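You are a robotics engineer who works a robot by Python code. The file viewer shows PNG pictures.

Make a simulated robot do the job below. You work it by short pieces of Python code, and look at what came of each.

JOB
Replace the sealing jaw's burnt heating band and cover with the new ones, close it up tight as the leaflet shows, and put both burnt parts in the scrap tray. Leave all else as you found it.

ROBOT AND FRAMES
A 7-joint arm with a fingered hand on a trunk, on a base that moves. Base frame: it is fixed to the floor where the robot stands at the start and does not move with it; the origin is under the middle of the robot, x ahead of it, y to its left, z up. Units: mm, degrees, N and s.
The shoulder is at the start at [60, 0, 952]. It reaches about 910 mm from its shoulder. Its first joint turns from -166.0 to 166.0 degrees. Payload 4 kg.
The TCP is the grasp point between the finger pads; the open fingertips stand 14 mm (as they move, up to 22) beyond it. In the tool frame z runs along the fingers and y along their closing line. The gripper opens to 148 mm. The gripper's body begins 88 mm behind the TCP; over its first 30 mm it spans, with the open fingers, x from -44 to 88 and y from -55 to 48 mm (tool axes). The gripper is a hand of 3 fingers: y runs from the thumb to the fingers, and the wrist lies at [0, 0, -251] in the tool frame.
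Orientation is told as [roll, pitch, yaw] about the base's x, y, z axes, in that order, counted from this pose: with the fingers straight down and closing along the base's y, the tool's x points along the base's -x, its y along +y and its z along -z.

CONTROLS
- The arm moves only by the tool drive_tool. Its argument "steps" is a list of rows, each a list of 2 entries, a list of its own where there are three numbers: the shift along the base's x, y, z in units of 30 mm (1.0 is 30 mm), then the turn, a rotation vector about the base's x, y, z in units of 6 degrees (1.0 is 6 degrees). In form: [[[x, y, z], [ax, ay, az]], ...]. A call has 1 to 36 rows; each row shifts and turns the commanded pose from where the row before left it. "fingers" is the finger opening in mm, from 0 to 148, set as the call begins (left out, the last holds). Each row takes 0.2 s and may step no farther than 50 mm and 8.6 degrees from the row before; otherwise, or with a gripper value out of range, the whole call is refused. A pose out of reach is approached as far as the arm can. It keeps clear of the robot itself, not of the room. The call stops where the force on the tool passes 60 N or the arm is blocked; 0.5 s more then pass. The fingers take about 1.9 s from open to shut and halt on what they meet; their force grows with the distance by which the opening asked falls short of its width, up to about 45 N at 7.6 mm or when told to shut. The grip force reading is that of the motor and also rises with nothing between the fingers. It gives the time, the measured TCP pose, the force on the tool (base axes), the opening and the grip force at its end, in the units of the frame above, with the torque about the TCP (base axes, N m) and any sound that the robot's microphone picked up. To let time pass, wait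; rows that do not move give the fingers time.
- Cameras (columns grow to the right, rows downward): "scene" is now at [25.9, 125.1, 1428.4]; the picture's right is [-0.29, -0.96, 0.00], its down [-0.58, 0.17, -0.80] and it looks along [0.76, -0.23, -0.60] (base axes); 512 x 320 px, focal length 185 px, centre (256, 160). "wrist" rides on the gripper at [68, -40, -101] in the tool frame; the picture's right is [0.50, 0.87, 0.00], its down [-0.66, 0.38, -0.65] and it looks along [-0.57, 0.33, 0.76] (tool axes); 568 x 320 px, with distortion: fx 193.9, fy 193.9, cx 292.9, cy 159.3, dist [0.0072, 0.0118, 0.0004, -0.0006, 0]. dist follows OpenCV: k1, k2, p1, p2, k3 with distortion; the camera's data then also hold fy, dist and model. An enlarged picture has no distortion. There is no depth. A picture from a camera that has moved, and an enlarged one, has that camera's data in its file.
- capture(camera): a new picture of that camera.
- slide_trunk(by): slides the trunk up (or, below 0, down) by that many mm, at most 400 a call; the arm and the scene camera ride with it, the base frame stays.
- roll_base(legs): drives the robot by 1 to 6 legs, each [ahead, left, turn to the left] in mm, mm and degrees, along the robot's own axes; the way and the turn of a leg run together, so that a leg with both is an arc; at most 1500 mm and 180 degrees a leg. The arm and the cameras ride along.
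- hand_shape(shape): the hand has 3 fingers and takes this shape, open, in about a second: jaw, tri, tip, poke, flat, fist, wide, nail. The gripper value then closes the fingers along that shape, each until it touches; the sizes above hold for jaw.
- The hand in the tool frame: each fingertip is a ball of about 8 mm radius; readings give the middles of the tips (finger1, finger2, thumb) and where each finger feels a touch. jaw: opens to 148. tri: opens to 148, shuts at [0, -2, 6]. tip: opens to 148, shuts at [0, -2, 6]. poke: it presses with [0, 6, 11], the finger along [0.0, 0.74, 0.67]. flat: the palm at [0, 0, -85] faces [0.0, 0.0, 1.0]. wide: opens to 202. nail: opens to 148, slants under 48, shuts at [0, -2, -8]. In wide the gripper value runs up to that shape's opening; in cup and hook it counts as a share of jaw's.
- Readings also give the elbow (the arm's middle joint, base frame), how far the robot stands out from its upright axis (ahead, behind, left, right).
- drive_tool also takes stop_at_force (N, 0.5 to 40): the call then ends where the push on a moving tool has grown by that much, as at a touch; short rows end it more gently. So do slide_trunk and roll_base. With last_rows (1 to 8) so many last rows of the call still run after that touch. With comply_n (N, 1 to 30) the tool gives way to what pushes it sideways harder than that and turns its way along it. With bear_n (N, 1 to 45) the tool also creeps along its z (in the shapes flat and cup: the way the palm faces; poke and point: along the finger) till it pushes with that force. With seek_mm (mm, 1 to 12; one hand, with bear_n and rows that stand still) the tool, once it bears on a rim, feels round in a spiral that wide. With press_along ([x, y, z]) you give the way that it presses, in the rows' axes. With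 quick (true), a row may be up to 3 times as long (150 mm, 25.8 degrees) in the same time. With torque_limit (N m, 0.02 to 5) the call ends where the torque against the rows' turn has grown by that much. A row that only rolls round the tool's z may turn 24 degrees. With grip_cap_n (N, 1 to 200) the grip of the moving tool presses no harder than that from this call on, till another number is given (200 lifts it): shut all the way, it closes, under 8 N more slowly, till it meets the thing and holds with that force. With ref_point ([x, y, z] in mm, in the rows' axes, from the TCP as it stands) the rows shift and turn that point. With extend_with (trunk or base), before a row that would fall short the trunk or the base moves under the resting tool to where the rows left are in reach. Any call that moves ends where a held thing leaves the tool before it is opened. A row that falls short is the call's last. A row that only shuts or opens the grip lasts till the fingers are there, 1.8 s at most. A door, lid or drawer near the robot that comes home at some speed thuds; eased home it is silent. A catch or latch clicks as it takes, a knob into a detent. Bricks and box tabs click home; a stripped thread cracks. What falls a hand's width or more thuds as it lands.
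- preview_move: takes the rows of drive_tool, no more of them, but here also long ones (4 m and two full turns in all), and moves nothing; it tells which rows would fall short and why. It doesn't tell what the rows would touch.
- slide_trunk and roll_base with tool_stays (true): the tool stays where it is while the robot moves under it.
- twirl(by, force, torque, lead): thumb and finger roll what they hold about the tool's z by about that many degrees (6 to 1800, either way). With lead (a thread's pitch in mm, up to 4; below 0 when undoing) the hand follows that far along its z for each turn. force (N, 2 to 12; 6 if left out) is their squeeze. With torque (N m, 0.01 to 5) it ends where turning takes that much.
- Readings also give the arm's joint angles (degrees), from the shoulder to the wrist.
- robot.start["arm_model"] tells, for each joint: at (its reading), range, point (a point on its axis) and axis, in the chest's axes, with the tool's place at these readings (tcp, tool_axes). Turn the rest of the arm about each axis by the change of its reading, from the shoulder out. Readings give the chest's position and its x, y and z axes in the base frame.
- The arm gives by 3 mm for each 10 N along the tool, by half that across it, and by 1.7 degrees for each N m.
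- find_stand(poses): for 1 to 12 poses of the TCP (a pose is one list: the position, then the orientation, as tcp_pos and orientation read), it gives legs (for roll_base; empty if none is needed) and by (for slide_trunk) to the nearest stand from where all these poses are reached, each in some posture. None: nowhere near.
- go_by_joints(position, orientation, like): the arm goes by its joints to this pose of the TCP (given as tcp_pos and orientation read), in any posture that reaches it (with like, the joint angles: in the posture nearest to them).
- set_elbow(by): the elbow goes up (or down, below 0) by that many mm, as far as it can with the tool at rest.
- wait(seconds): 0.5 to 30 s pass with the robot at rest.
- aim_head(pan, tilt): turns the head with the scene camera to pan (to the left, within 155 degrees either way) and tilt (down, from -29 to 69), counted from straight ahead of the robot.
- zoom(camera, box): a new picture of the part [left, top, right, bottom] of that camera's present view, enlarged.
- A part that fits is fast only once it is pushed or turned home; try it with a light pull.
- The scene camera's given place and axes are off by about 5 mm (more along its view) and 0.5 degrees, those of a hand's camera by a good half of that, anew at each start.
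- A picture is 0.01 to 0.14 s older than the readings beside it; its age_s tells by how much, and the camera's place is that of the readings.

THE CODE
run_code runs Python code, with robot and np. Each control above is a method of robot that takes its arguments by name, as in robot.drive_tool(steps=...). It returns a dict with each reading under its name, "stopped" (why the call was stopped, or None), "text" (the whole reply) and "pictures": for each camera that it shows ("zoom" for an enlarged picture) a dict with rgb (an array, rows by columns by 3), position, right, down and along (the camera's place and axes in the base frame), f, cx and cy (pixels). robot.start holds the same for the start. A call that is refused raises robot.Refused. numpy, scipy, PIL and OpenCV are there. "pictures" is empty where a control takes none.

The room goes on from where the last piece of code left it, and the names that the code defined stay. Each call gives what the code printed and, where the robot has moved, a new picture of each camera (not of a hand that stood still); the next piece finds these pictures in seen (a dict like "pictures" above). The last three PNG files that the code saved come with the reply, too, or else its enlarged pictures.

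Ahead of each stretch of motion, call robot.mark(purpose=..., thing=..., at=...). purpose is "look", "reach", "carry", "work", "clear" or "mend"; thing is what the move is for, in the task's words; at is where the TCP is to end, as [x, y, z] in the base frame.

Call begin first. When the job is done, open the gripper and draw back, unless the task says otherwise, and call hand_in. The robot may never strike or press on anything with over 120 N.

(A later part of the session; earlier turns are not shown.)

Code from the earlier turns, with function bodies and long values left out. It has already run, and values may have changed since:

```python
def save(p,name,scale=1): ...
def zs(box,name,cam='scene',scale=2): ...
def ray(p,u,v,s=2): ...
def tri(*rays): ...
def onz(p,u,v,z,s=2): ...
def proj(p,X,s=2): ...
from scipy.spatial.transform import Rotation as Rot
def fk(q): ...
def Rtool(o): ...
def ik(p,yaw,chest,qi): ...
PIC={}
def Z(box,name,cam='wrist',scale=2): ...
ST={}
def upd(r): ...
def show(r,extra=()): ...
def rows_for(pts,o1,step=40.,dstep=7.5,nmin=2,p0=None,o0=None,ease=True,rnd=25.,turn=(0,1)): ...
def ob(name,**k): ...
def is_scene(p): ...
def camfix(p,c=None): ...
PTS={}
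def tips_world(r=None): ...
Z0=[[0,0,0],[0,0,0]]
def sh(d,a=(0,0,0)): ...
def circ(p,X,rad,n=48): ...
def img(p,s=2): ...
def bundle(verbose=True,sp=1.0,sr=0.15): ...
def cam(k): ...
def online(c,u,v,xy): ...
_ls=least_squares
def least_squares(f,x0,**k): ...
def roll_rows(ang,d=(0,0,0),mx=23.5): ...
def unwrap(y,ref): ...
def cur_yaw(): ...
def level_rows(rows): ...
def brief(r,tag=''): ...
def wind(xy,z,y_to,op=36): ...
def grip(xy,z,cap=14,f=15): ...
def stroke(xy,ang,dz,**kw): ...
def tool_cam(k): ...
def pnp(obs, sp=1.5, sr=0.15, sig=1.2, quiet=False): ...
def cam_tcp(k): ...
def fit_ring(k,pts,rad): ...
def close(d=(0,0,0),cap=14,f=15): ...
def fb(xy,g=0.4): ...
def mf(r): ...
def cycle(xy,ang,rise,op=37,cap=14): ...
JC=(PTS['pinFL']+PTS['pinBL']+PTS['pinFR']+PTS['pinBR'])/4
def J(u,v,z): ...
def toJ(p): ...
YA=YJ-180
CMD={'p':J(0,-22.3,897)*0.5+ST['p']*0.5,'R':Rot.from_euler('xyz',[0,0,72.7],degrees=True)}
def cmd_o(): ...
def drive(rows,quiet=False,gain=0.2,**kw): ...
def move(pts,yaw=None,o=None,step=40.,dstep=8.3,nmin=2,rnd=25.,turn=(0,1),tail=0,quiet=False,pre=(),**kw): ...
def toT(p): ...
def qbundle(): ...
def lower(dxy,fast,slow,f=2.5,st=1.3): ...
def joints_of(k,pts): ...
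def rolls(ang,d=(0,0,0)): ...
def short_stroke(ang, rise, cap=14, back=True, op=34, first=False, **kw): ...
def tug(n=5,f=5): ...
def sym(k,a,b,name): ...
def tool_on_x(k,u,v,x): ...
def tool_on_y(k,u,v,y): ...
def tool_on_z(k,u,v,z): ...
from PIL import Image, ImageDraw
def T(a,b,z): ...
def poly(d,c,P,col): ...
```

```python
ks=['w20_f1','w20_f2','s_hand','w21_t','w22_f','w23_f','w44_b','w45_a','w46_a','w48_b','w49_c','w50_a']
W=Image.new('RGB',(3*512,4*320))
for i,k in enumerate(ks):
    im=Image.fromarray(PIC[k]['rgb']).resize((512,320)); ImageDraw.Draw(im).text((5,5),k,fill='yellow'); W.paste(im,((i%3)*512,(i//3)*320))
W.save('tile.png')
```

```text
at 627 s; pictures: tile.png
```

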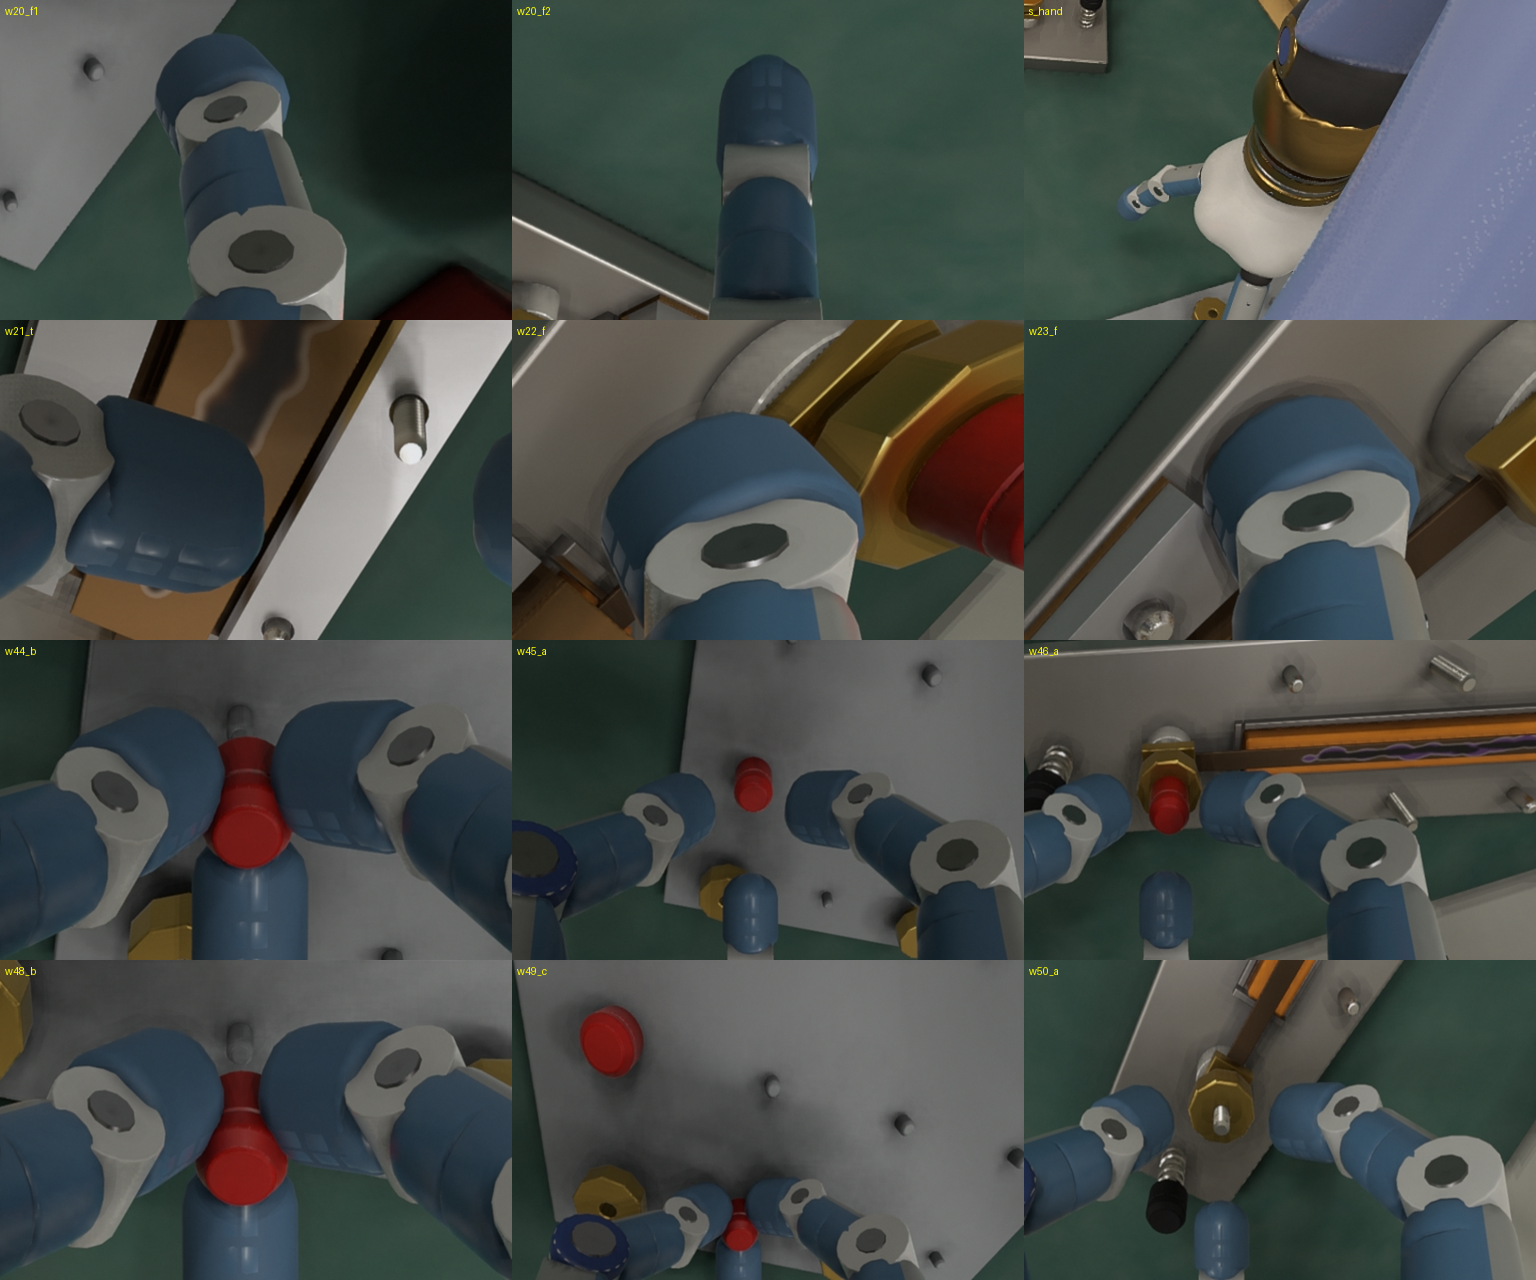

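```python
cs=cam('s_c7r')
hL=onz(cs,254,456,847.3); hR=onz(cs,703,310,847.3); print(hL,hR,np.linalg.norm(hL-hR))
BC=(hL+hR)/2; bu=(hL-hR)/np.linalg.norm(hL-hR); byaw=np.degrees(np.arctan2(bu[1],bu[0]))-180; bv=np.array([bu[1],-bu[0],0]); print(BC,byaw,bv)
tgt=BC+5*bv; tgt[2]=858
robot.mark(purpose='reach',thing='new heating band',at=[round(tgt[0],1),round(tgt[1],1),835.5])
r=move([[440,270,902],[tgt[0],tgt[1],885],tgt],yaw=byaw,fingers=23,tail=8,rnd=40,turn=(0,0.8))
Z([200,0,440,260],'w_d1','wrist'); Z([170,195,290,290],'w_d1b','wrist')
```

```text
[405.01 446.96 847.3 ] [427.09 231.47 847.3 ] 216.62147012306306
[416.05 339.21 847.3 ] -84.14904133132076 [0.99 0.1  0.  ]
time=630.2 | tcp_pos=[421.0, 340.0, 857.8] | orientation=[0.2, 0.0, -84.2] | contact_force=[-0.1, 0.1, 0.0] | wrist_torque=[-0.01, 0.02, 0.02] | finger_gap=22.0 | finger_force=0.1 | fingertips=[[17.3, 9.5, -8.0], [-16.5, 10.2, -7.3], [-0.2, -19.1, -8.0]] | stopped=None
    joint angles: [-76.2, 53.0, 2.8, 86.0, -3.5, 41.0, 75.1]
    joints allow a turn about the tool's z of: [130.0, -280.0]
    cmd [421.02 339.76 857.97] [  0.03  -0.   -84.16]
at 630 s; pictures: scene, wrist, w_d1.png, w_d1b.png
```

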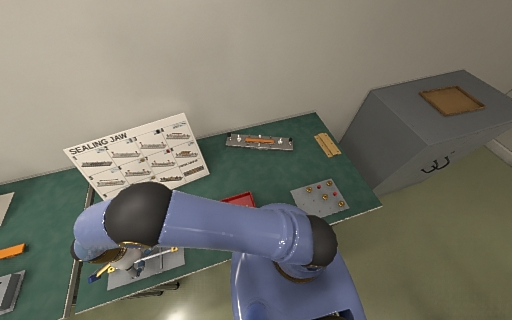

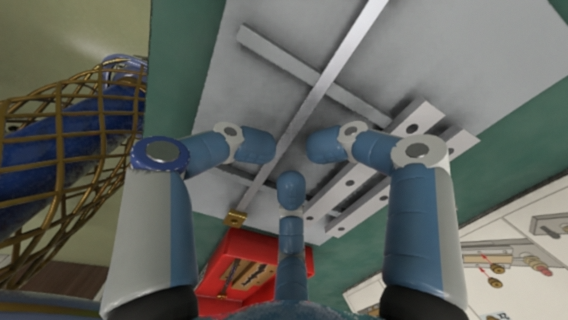

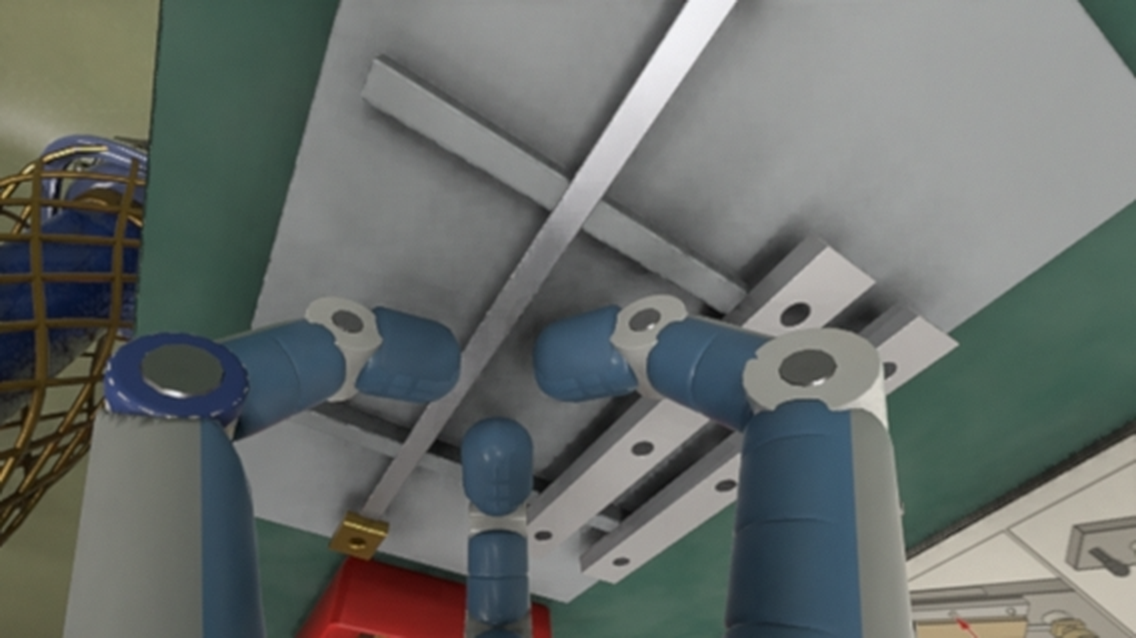

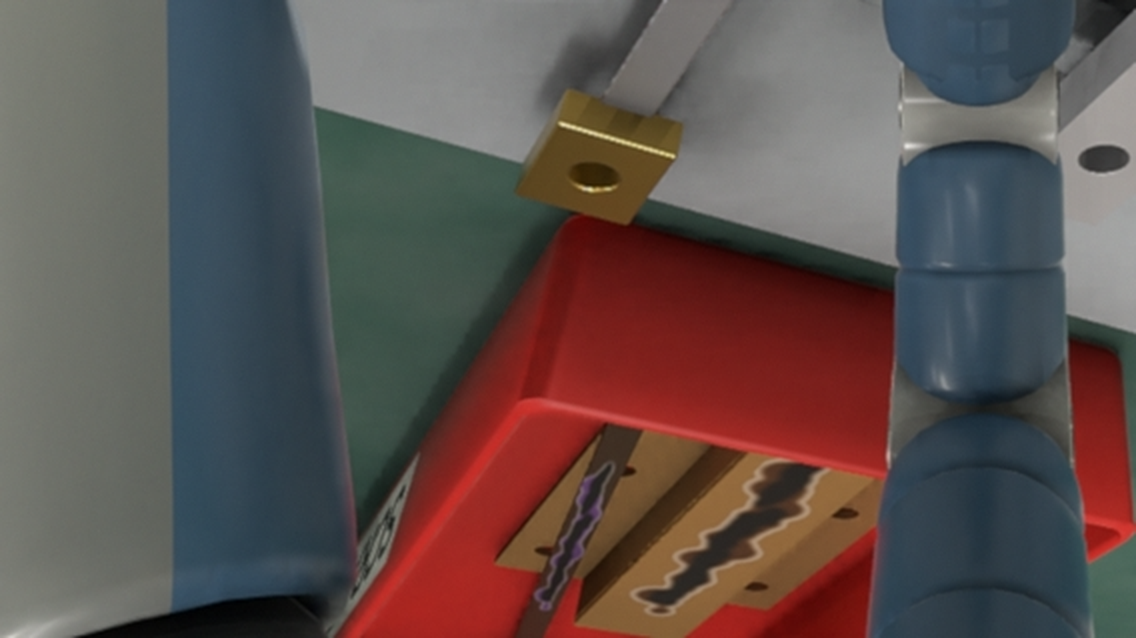

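```python
c=cam('w_d1'); p0,e0=cam_tcp('w_d1'); print(p0,e0)
def toB(p): d=np.array(p)-BC; return np.array([d@bu,d@bv,p[2]])
for z in (841,842):
    print(z,[toB(onz(c,u,v,z)).round(1) for u,v in [(688,1),(737,1),(570,182),(602,199),(551,211),(582,228),(404,442),(425,453)]])
print('far hole',[toB(onz(cam('w_d1b'),594,176,z)) for z in (846.5,847.5)])
print('tri',tri(ray(cam('w_d1b'),594,176),ray(cam('s_c7r'),703,310)))
print('tcp',toB(p0))
Z([218,120,303,165],'s_d1','scene')
```

```text
[420.56 338.95 859.21] [  0.1    0.13 -84.3 ]
841 [array([ 84.6,  -2.7, 841. ]), array([ 89.2,   5.3, 841. ]), array([ 46.7,  -3.2, 841. ]), array([ 47.3,   5.6, 841. ]), array([ 38.9,  -3.4, 841. ]), array([ 39.2,   5.6, 841. ]), array([-54.7,  -3.6, 841. ]), array([-56.4,   5.2, 841. ])]
842 [array([ 84.5,  -3. , 842. ]), array([ 89.,   5., 842.]), array([ 46.9,  -3.5, 842. ]), array([ 47.5,   5.3, 842. ]), array([ 39.2,  -3.6, 842. ]), array([ 39.4,   5.3, 842. ]), array([-53.6,  -3.9, 842. ]), array([-55.3,   4.8, 842. ])]
far hole [array([-115.65,    0.72,  846.5 ]), array([-113.96,    0.39,  847.5 ])]
tri (array([426.56, 230.43, 850.25]), [0.1, 0.1])
tcp [ -0.72   4.45 859.21]
at 630 s; pictures: s_d1.png
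```

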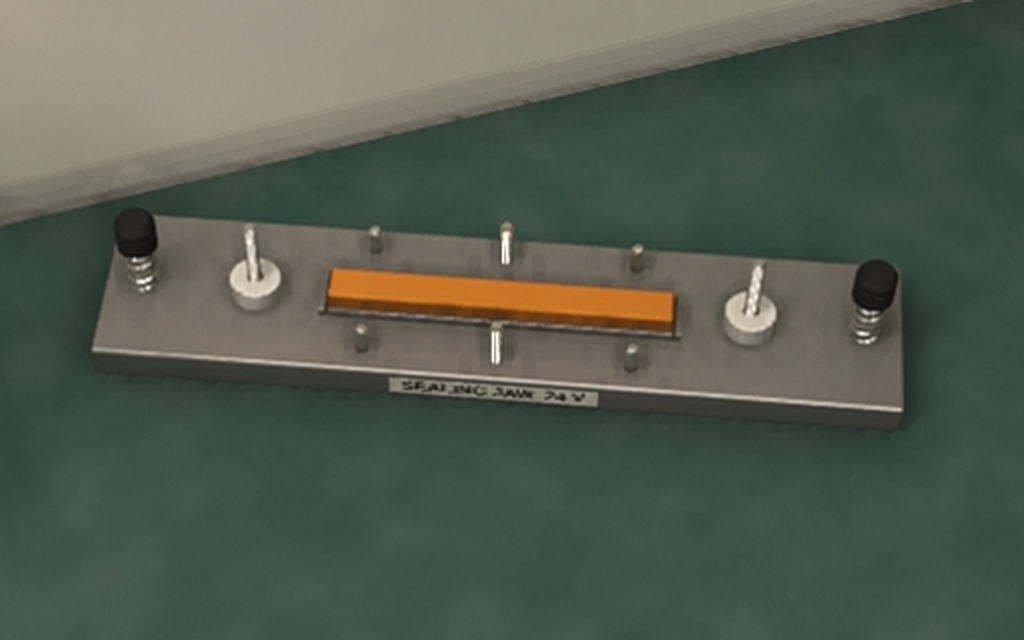

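```python
print([toB(onz(cam('s_c7r'),u,v,844)).round(1) for u,v in [(403,411),(604,347)]])
for z in (843,845): print(z,[toB(onz(c,u,v,z)).round(1) for u,v in [(586,190),(566,220),(420,441),(408,456)]])
r=lower([0,0],15,5.5,f=2.5)
Z([235,85,345,185],'w_d2','wrist')
r=drive([Z0]*5,fingers=6,grip_cap_n=5)
Z([235,85,345,185],'w_d3','wrist');Z([200,0,440,260],'w_d3a','wrist')
```

```text
[array([ 40.7,  -0.8, 844. ]), array([-57.1,  -1.5, 844. ])]
843 [array([ 47.5,   0.4, 843. ]), array([ 39.4,   0.4, 843. ]), array([-49.4,   0.5, 843. ]), array([-58.6,  -0.2, 843. ])]
845 [array([ 47.9,  -0.2, 845. ]), array([ 40. ,  -0.2, 845. ]), array([-47.3,  -0.2, 845. ]), array([-56.4,  -0.8, 845. ])]
time=632.4 | tcp_pos=[421.6, 340.8, 837.9] | orientation=[0.2, 0.0, -84.2] | contact_force=[-0.3, -0.4, 0.6] | wrist_torque=[-0.02, 0.0, -0.02] | finger_gap=22.0 | finger_force=0.0 | fingertips=[[17.3, 9.5, -8.0], [-16.5, 10.2, -7.3], [-0.2, -19.1, -8.0]] | stopped=None
    joint angles: [-76.3, 55.5, 2.7, 85.3, -3.6, 39.2, 75.1]
    joints allow a turn about the tool's z of: [130.0, -280.0]
    cmd [421.14 339.97 837.56] [  0.06  -0.   -84.17]
time=634.1 | tcp_pos=[421.6, 340.8, 838.2] | orientation=[0.2, 0.0, -84.2] | contact_force=[1.1, -0.7, -0.8] | wrist_torque=[0.0, 0.0, 0.01] | finger_gap=11.9 | finger_force=5.0 | fingertips=[[9.1, 6.6, -10.1], [-8.9, 7.0, -10.5], [-0.2, -13.0, -8.1]] | stopped=None
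    mean force: [0.0, -0.06, 0.16]
    touch: [[8.4, -0.6, -7.4], [-9.5, 0.6, -8.3], [-0.3, -7.5, -7.5]]
    joint angles: [-76.3, 55.4, 2.7, 85.3, -3.6, 39.2, 75.1]
    joints allow a turn about the tool's z of: [130.0, -280.0]
    cmd [421.23 340.14 837.68] [  0.09  -0.   -84.17]
at 634 s; pictures: scene, wrist, w_d2.png, w_d3.png, w_d3a.png
```

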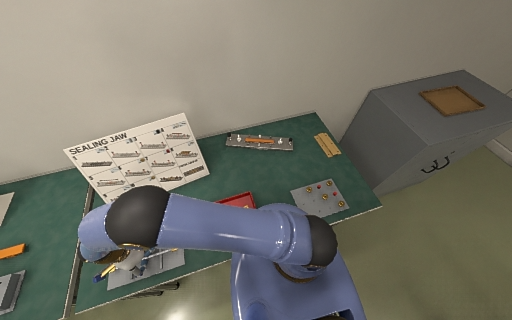

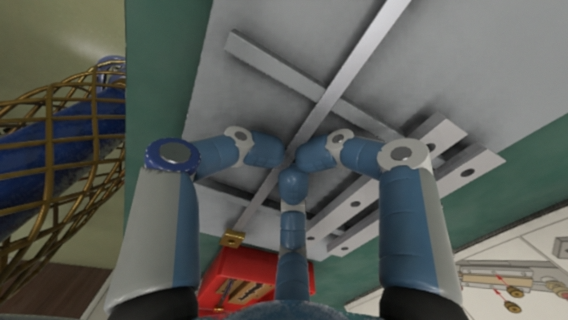

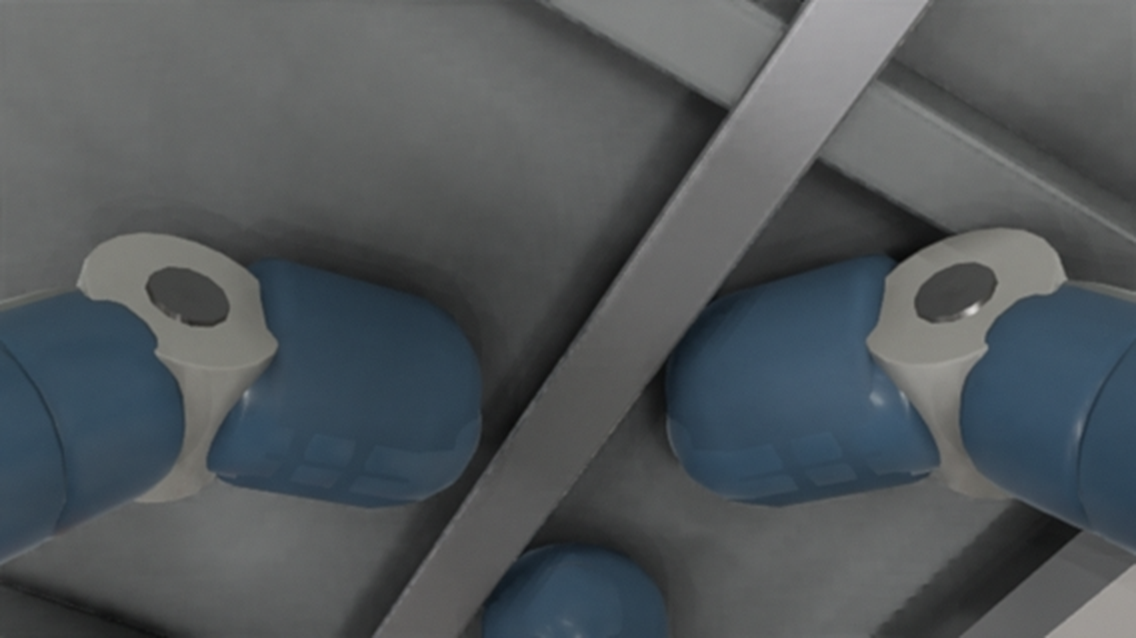

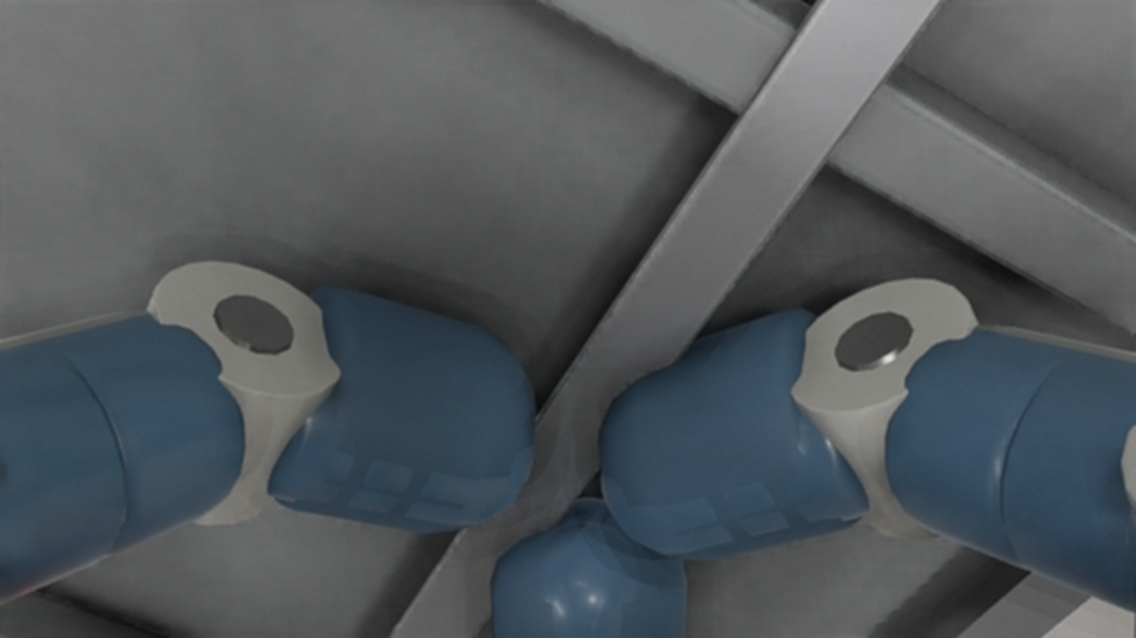

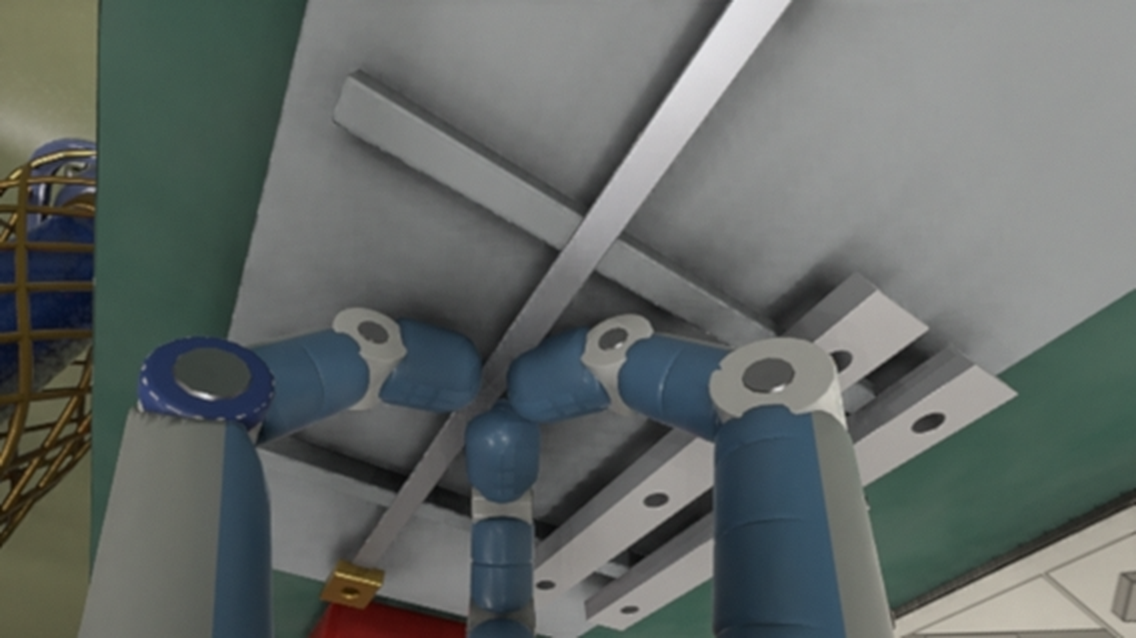

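```python
Z([170,205,290,300],'w_d3b','wrist')
robot.mark(purpose='carry',thing='new heating band',at=J(0,3.8,862).round(1).tolist())
r=drive([sh([0,0,d]) for d in (2,4,7,8,6,3)])
Z([200,0,440,260],'w_d4a','wrist');Z([170,205,290,300],'w_d4b','wrist')
a=Image.open('w_d3b.png').resize((568,320));b=Image.open('w_d4b.png').resize((568,320)); W=Image.new('RGB',(1136,320)); W.paste(a,(0,0)); W.paste(b,(568,0)); W.save('cmp.png')
```

```text
time=635.8 | tcp_pos=[421.6, 340.1, 868.4] | orientation=[0.2, -0.1, -84.2] | contact_force=[-0.7, -0.2, -0.3] | wrist_torque=[0.0, 0.01, 0.0] | finger_gap=7.7 | finger_force=5.5 | fingertips=[[7.8, 5.8, -9.3], [-9.0, 6.2, -9.8], [0.0, -10.1, -8.7]] | stopped=None
    touch: [[6.5, -0.2, -4.5], [-7.4, 0.0, -2.2], [1.6, -7.2, -2.1]]
    joint angles: [-76.2, 52.0, 2.8, 86.1, -3.4, 41.9, 74.9]
    joints allow a turn about the tool's z of: [130.0, -280.0]
    cmd [421.3  340.13 867.83] [  0.11  -0.02 -84.18]
at 636 s; pictures: scene, wrist, w_d4a.png, w_d4b.png, cmp.png
```

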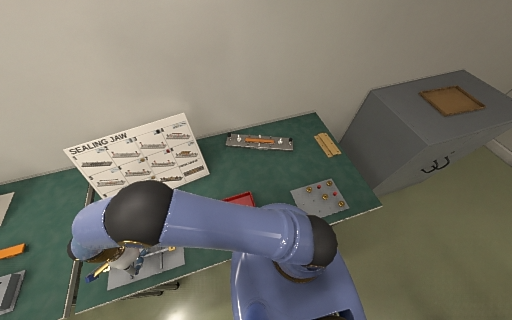

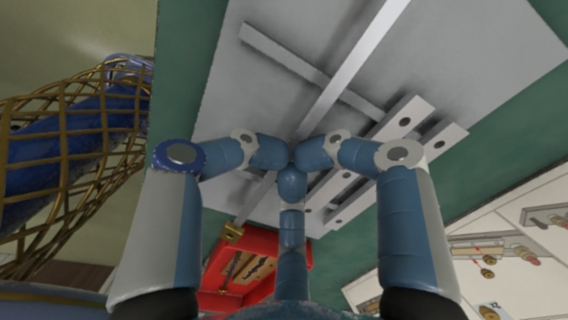

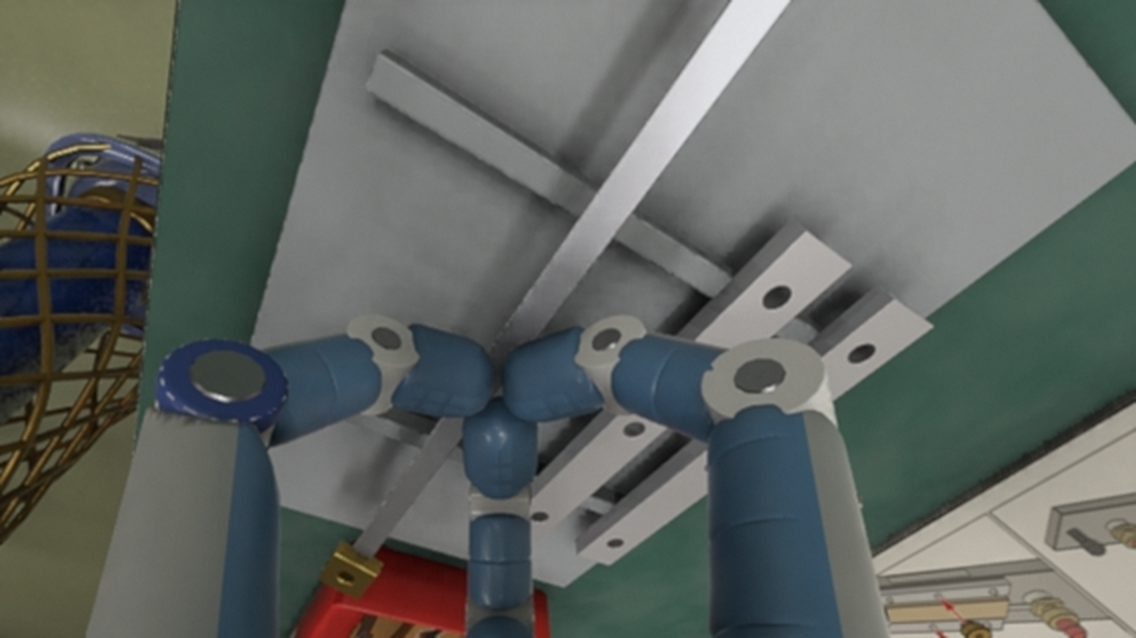

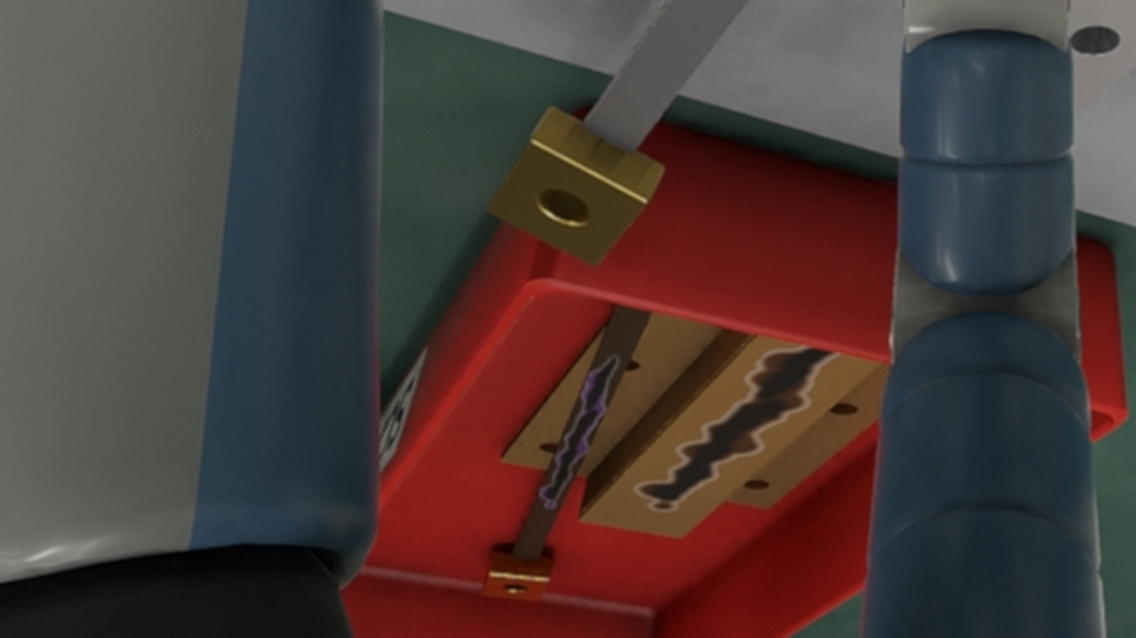

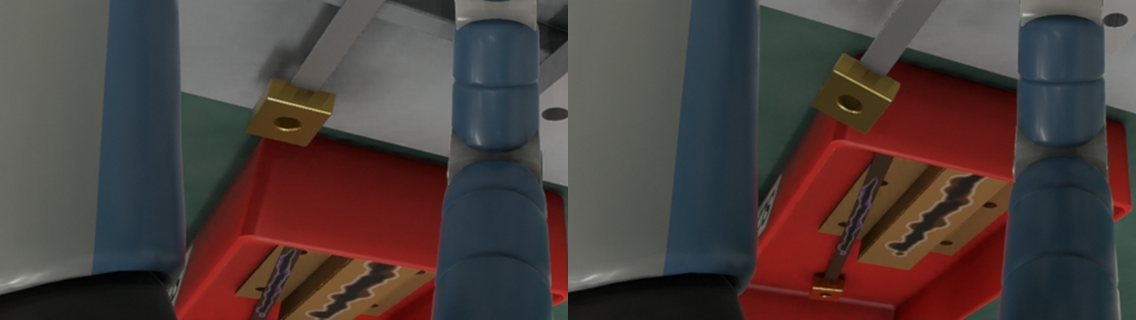

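```python
def toolcam(k):
    p0,e0=cam_tcp(k); R=Rtool(e0); c=dict(cam(k)); c['position']=R.T@(np.array(c['position'])-p0)
    for a in('right','down','along'): c[a]=R.T@np.array(c[a])
    return c
def segd(c,A,B,uv):
    a=proj(c,A); b=proj(c,B); t=(b-a)/np.linalg.norm(b-a); d=np.array(uv)+0.5-a; return d[0]*t[1]-d[1]*t[0]
# band model in tool-like axes: x along, y across, z down; origin strip top centre
def band_fit(lugk,corners,hole,edges,LW=(22,18),zc=None,x0=None,quiet=False):
    cl=toolcam(lugk); L,Wd=LW
    P=np.array([[-108+L/2,-Wd/2,-4.6],[-108+L/2,Wd/2,-4.6],[-108-L/2,Wd/2,-4.6],[-108-L/2,-Wd/2,-4.6],[-108,0,-4.6]])
    def f(x):
        R=Rot.from_rotvec(np.radians(x[3:])).as_matrix(); X=lambda p:x[:3]+R@np.array(p,float)
        res=[(proj(cl,X(p))-np.array(uv)-0.5)/2 for p,uv in zip(P,list(corners)+[hole])]
        res.append([segd(toolcam(k),X([-50,s*4,0]),X([50,s*4,0]),uv) for k,s,uv in edges])
        if zc is not None: res.append([(x[2]-zc)/0.7])
        if x0 is not None: res.append([(x[0]-x0)/0.5])
        return np.concatenate(res)
    s=_ls(f,np.array([0,-4,-4,0,0,0.]))
    if not quiet: print('pos',s.x[:3],'rot',s.x[3:],'res',s.fun.round(1))
    return s.x
x3=band_fit('w_d3b',[(528,202),(662,226),(616,292),(492,264)],(576,248),[('w_d3a',-1,(733,1)),('w_d3a',1,(790,1)),('w_d3a',-1,(583,220)),('w_d3a',1,(620,237))],zc=-7)
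x4=band_fit('w_d4b',[(531,141),(647,204),(597,266),(488,211)],(563,208),[('w_d4a',-1,(731,1)),('w_d4a',1,(790,1)),('w_d4a',-1,(578,218)),('w_d4a',1,(613,238))],x0=x3[0])
Z([265,125,320,175],'w_d4c','wrist')
```

```text
pos [-5.32 -3.68 -6.73] rot [ 2.12  0.94 -1.11] res [ 2.3 -0.5  0.6  0.9 -1.3 -1.2 -0.8  1.3 -0.4 -0.2 -1.8  2.4  0.3 -1.5  0.4]
pos [-5.39 -2.9  -0.07] rot [-13.58   0.13   0.16] res [ 0.2  0.4  0.2 -0.5 -0.7  0.6 -0.7 -0.1  0.9 -0.5 -1.5  0.9  1.4 -0.6 -0.1]
at 636 s; pictures: w_d4c.png
```

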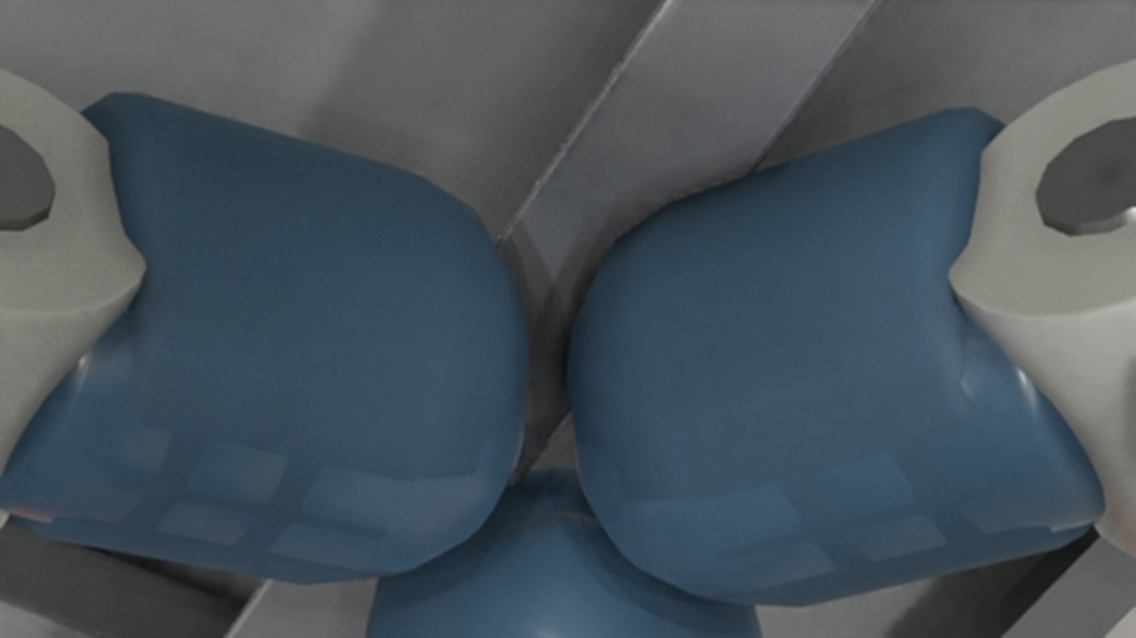

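```python
tgt=J(1,3,897)
robot.mark(purpose='carry',thing='new heating band',at=J(1,3,862).round(1).tolist())
pts=[[432,320,884],[590,-5,884],J(1,-110,905),J(1,0,905),tgt]
rows=rows_for(pts,[-6,0,YA],step=27,dstep=1.5,p0=CMD['p'],o0=cmd_o(),rnd=70,turn=(0.05,0.9))
print(len(rows),max(np.linalg.norm(d)*30 for d,a in rows))
pv=robot.preview_move(steps=rows); print(pv['text'])
r=drive(rows,gain=0.1)
Z([200,0,440,260],'w_d5a','wrist');Z([170,205,290,300],'w_d5b','wrist');Z([218,115,303,168],'s_d5','scene')
```

```text
30 26.675054860281428
every row is in reach
fingertips at the last pose, as now bent (base frame): [[877.0, -186.0, 906.0], [872.0, -202.0, 906.0], [860.0, -189.0, 906.0]]
time=642.2 | tcp_pos=[867.2, -191.5, 896.0] | orientation=[-6.2, -0.1, -107.2] | contact_force=[0.4, -0.3, -0.2] | wrist_torque=[0.0, -0.01, -0.02] | finger_gap=7.0 | finger_force=5.0 | fingertips=[[7.7, 5.5, -10.1], [-7.9, 5.1, -10.2], [0.0, -10.1, -8.7]] | stopped=None
    touch: [[6.4, -0.9, -5.2], [-5.9, -1.4, -5.9], [1.8, -7.5, -1.6]]
    joint angles: [4.0, 56.4, 3.6, 70.7, -1.8, 58.8, 16.6]
    joints allow a turn about the tool's z of: [180.0, -220.0]
    cmd [ 868.07 -190.74  896.9 ] [  -6.02   -0.01 -107.23]
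at 642 s; pictures: scene, wrist, w_d5a.png, w_d5b.png, s_d5.png
```

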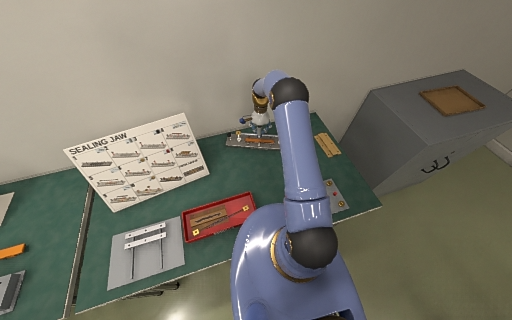

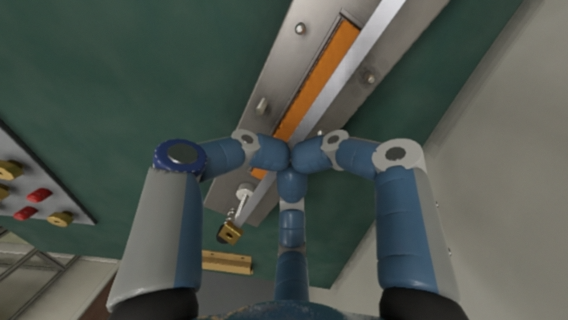

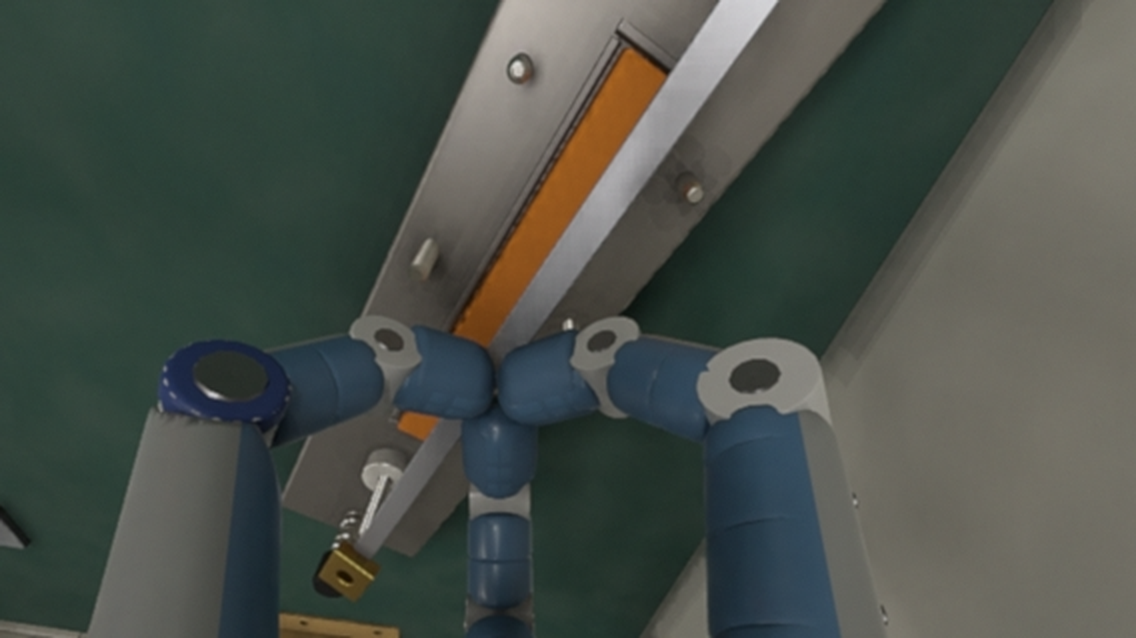

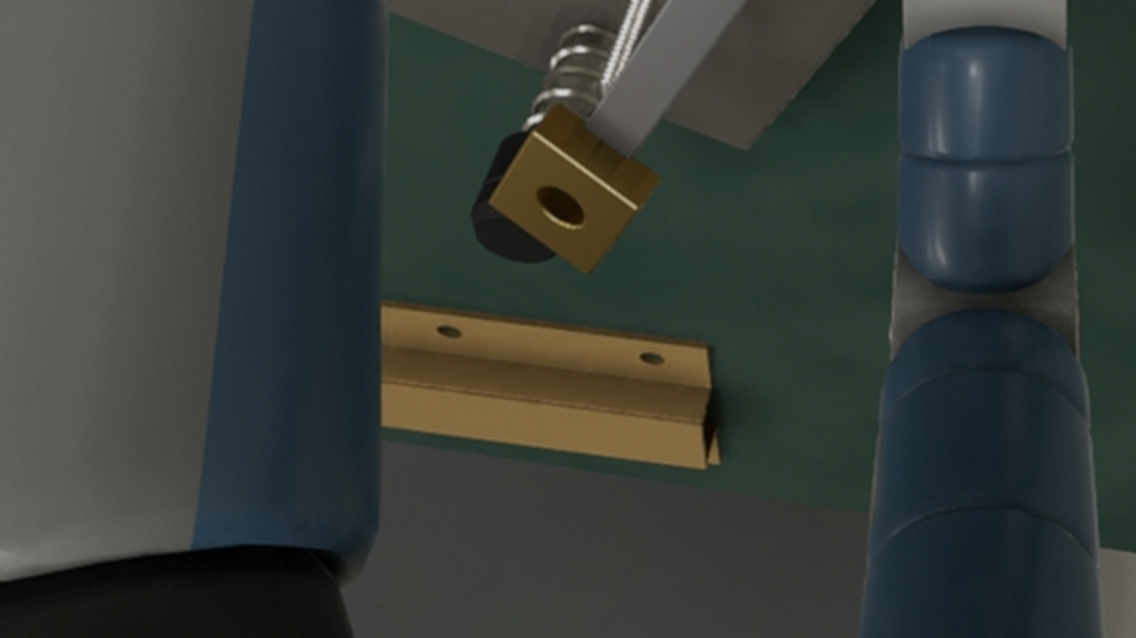

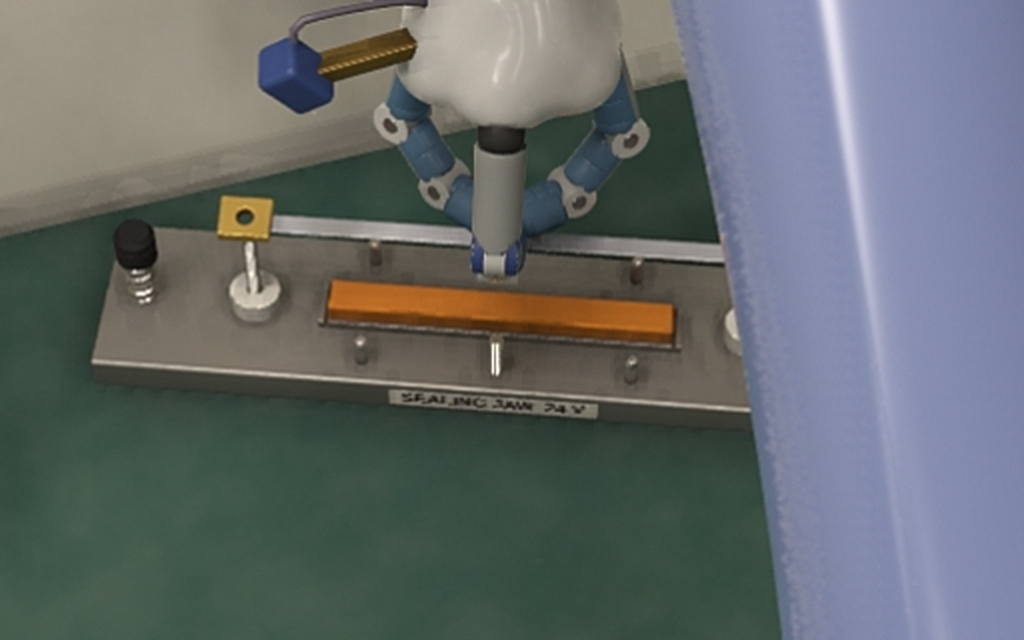

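```python
print({k:toJ(v).round(1) for k,v in PTS.items() if np.linalg.norm(np.array(v)[:2]-JC[:2])<200})
Z([205,200,265,262],'w_d5c','wrist'); Z([230,126,250,144],'s_d5b','scene'); Z([270,0,420,110],'w_d5d','wrist')
```

```text
{'nutF': array([  0.1, -28.3, 871.1]), 'nutB': array([ -0.1,  27.7, 870.8]), 'pinFL': array([ 57.9, -28.4, 858.4]), 'pinBL': array([ 58. ,  27.8, 858. ]), 'pinFR': array([-58. , -28.4, 858.7]), 'pinBR': array([-57.7,  28. , 858.1]), 'baseFR': array([-173.8,  -39.3,  844.6]), 'baseBR': array([-174.2,   39.1,  844.9]), 'baseFL': array([173.6, -39.7, 844.2]), 'baseFRbot': array([-175. ,  -38.1,  830. ]), 'barF_Lout': array([ 73.8, -37.4, 854.9]), 'barB_Lout': array([ 74. ,  36.7, 854.6]), 'barB_Rout': array([-74.1,  37.1, 854.7]), 'barF_Rout': array([-73.8, -36.9, 855.1]), 'hat_BL': array([ 73.7,  13.7, 857.7]), 'hat_FL': array([ 73.8, -15.2, 857.2]), 'hat_BR': array([-75.2,  13.5, 857.9]), 'hat_FR': array([-73.1, -14.3, 857.7]), 'capL': array([108.1,   0.2, 892.7]), 'capR': array([-107.7,   -0.3,  894. ]), 'barF_Lin': array([ 73.8, -19.6, 855.3]), 'barB_Lin': array([ 73.8,  18.4, 855.2]), 'barF_Rin': array([-73.8, -19.1, 854.9]), 'studF': array([  0.6, -28.1, 866.3]), 'studB': array([  0.4,  27.7, 866.7]), 'studR': array([-107.5,    0.2,  886. ]), 'studL': array([108.1,  -0.6, 886.4])}
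at 642 s; pictures: w_d5c.png, s_d5b.png, w_d5d.png
```

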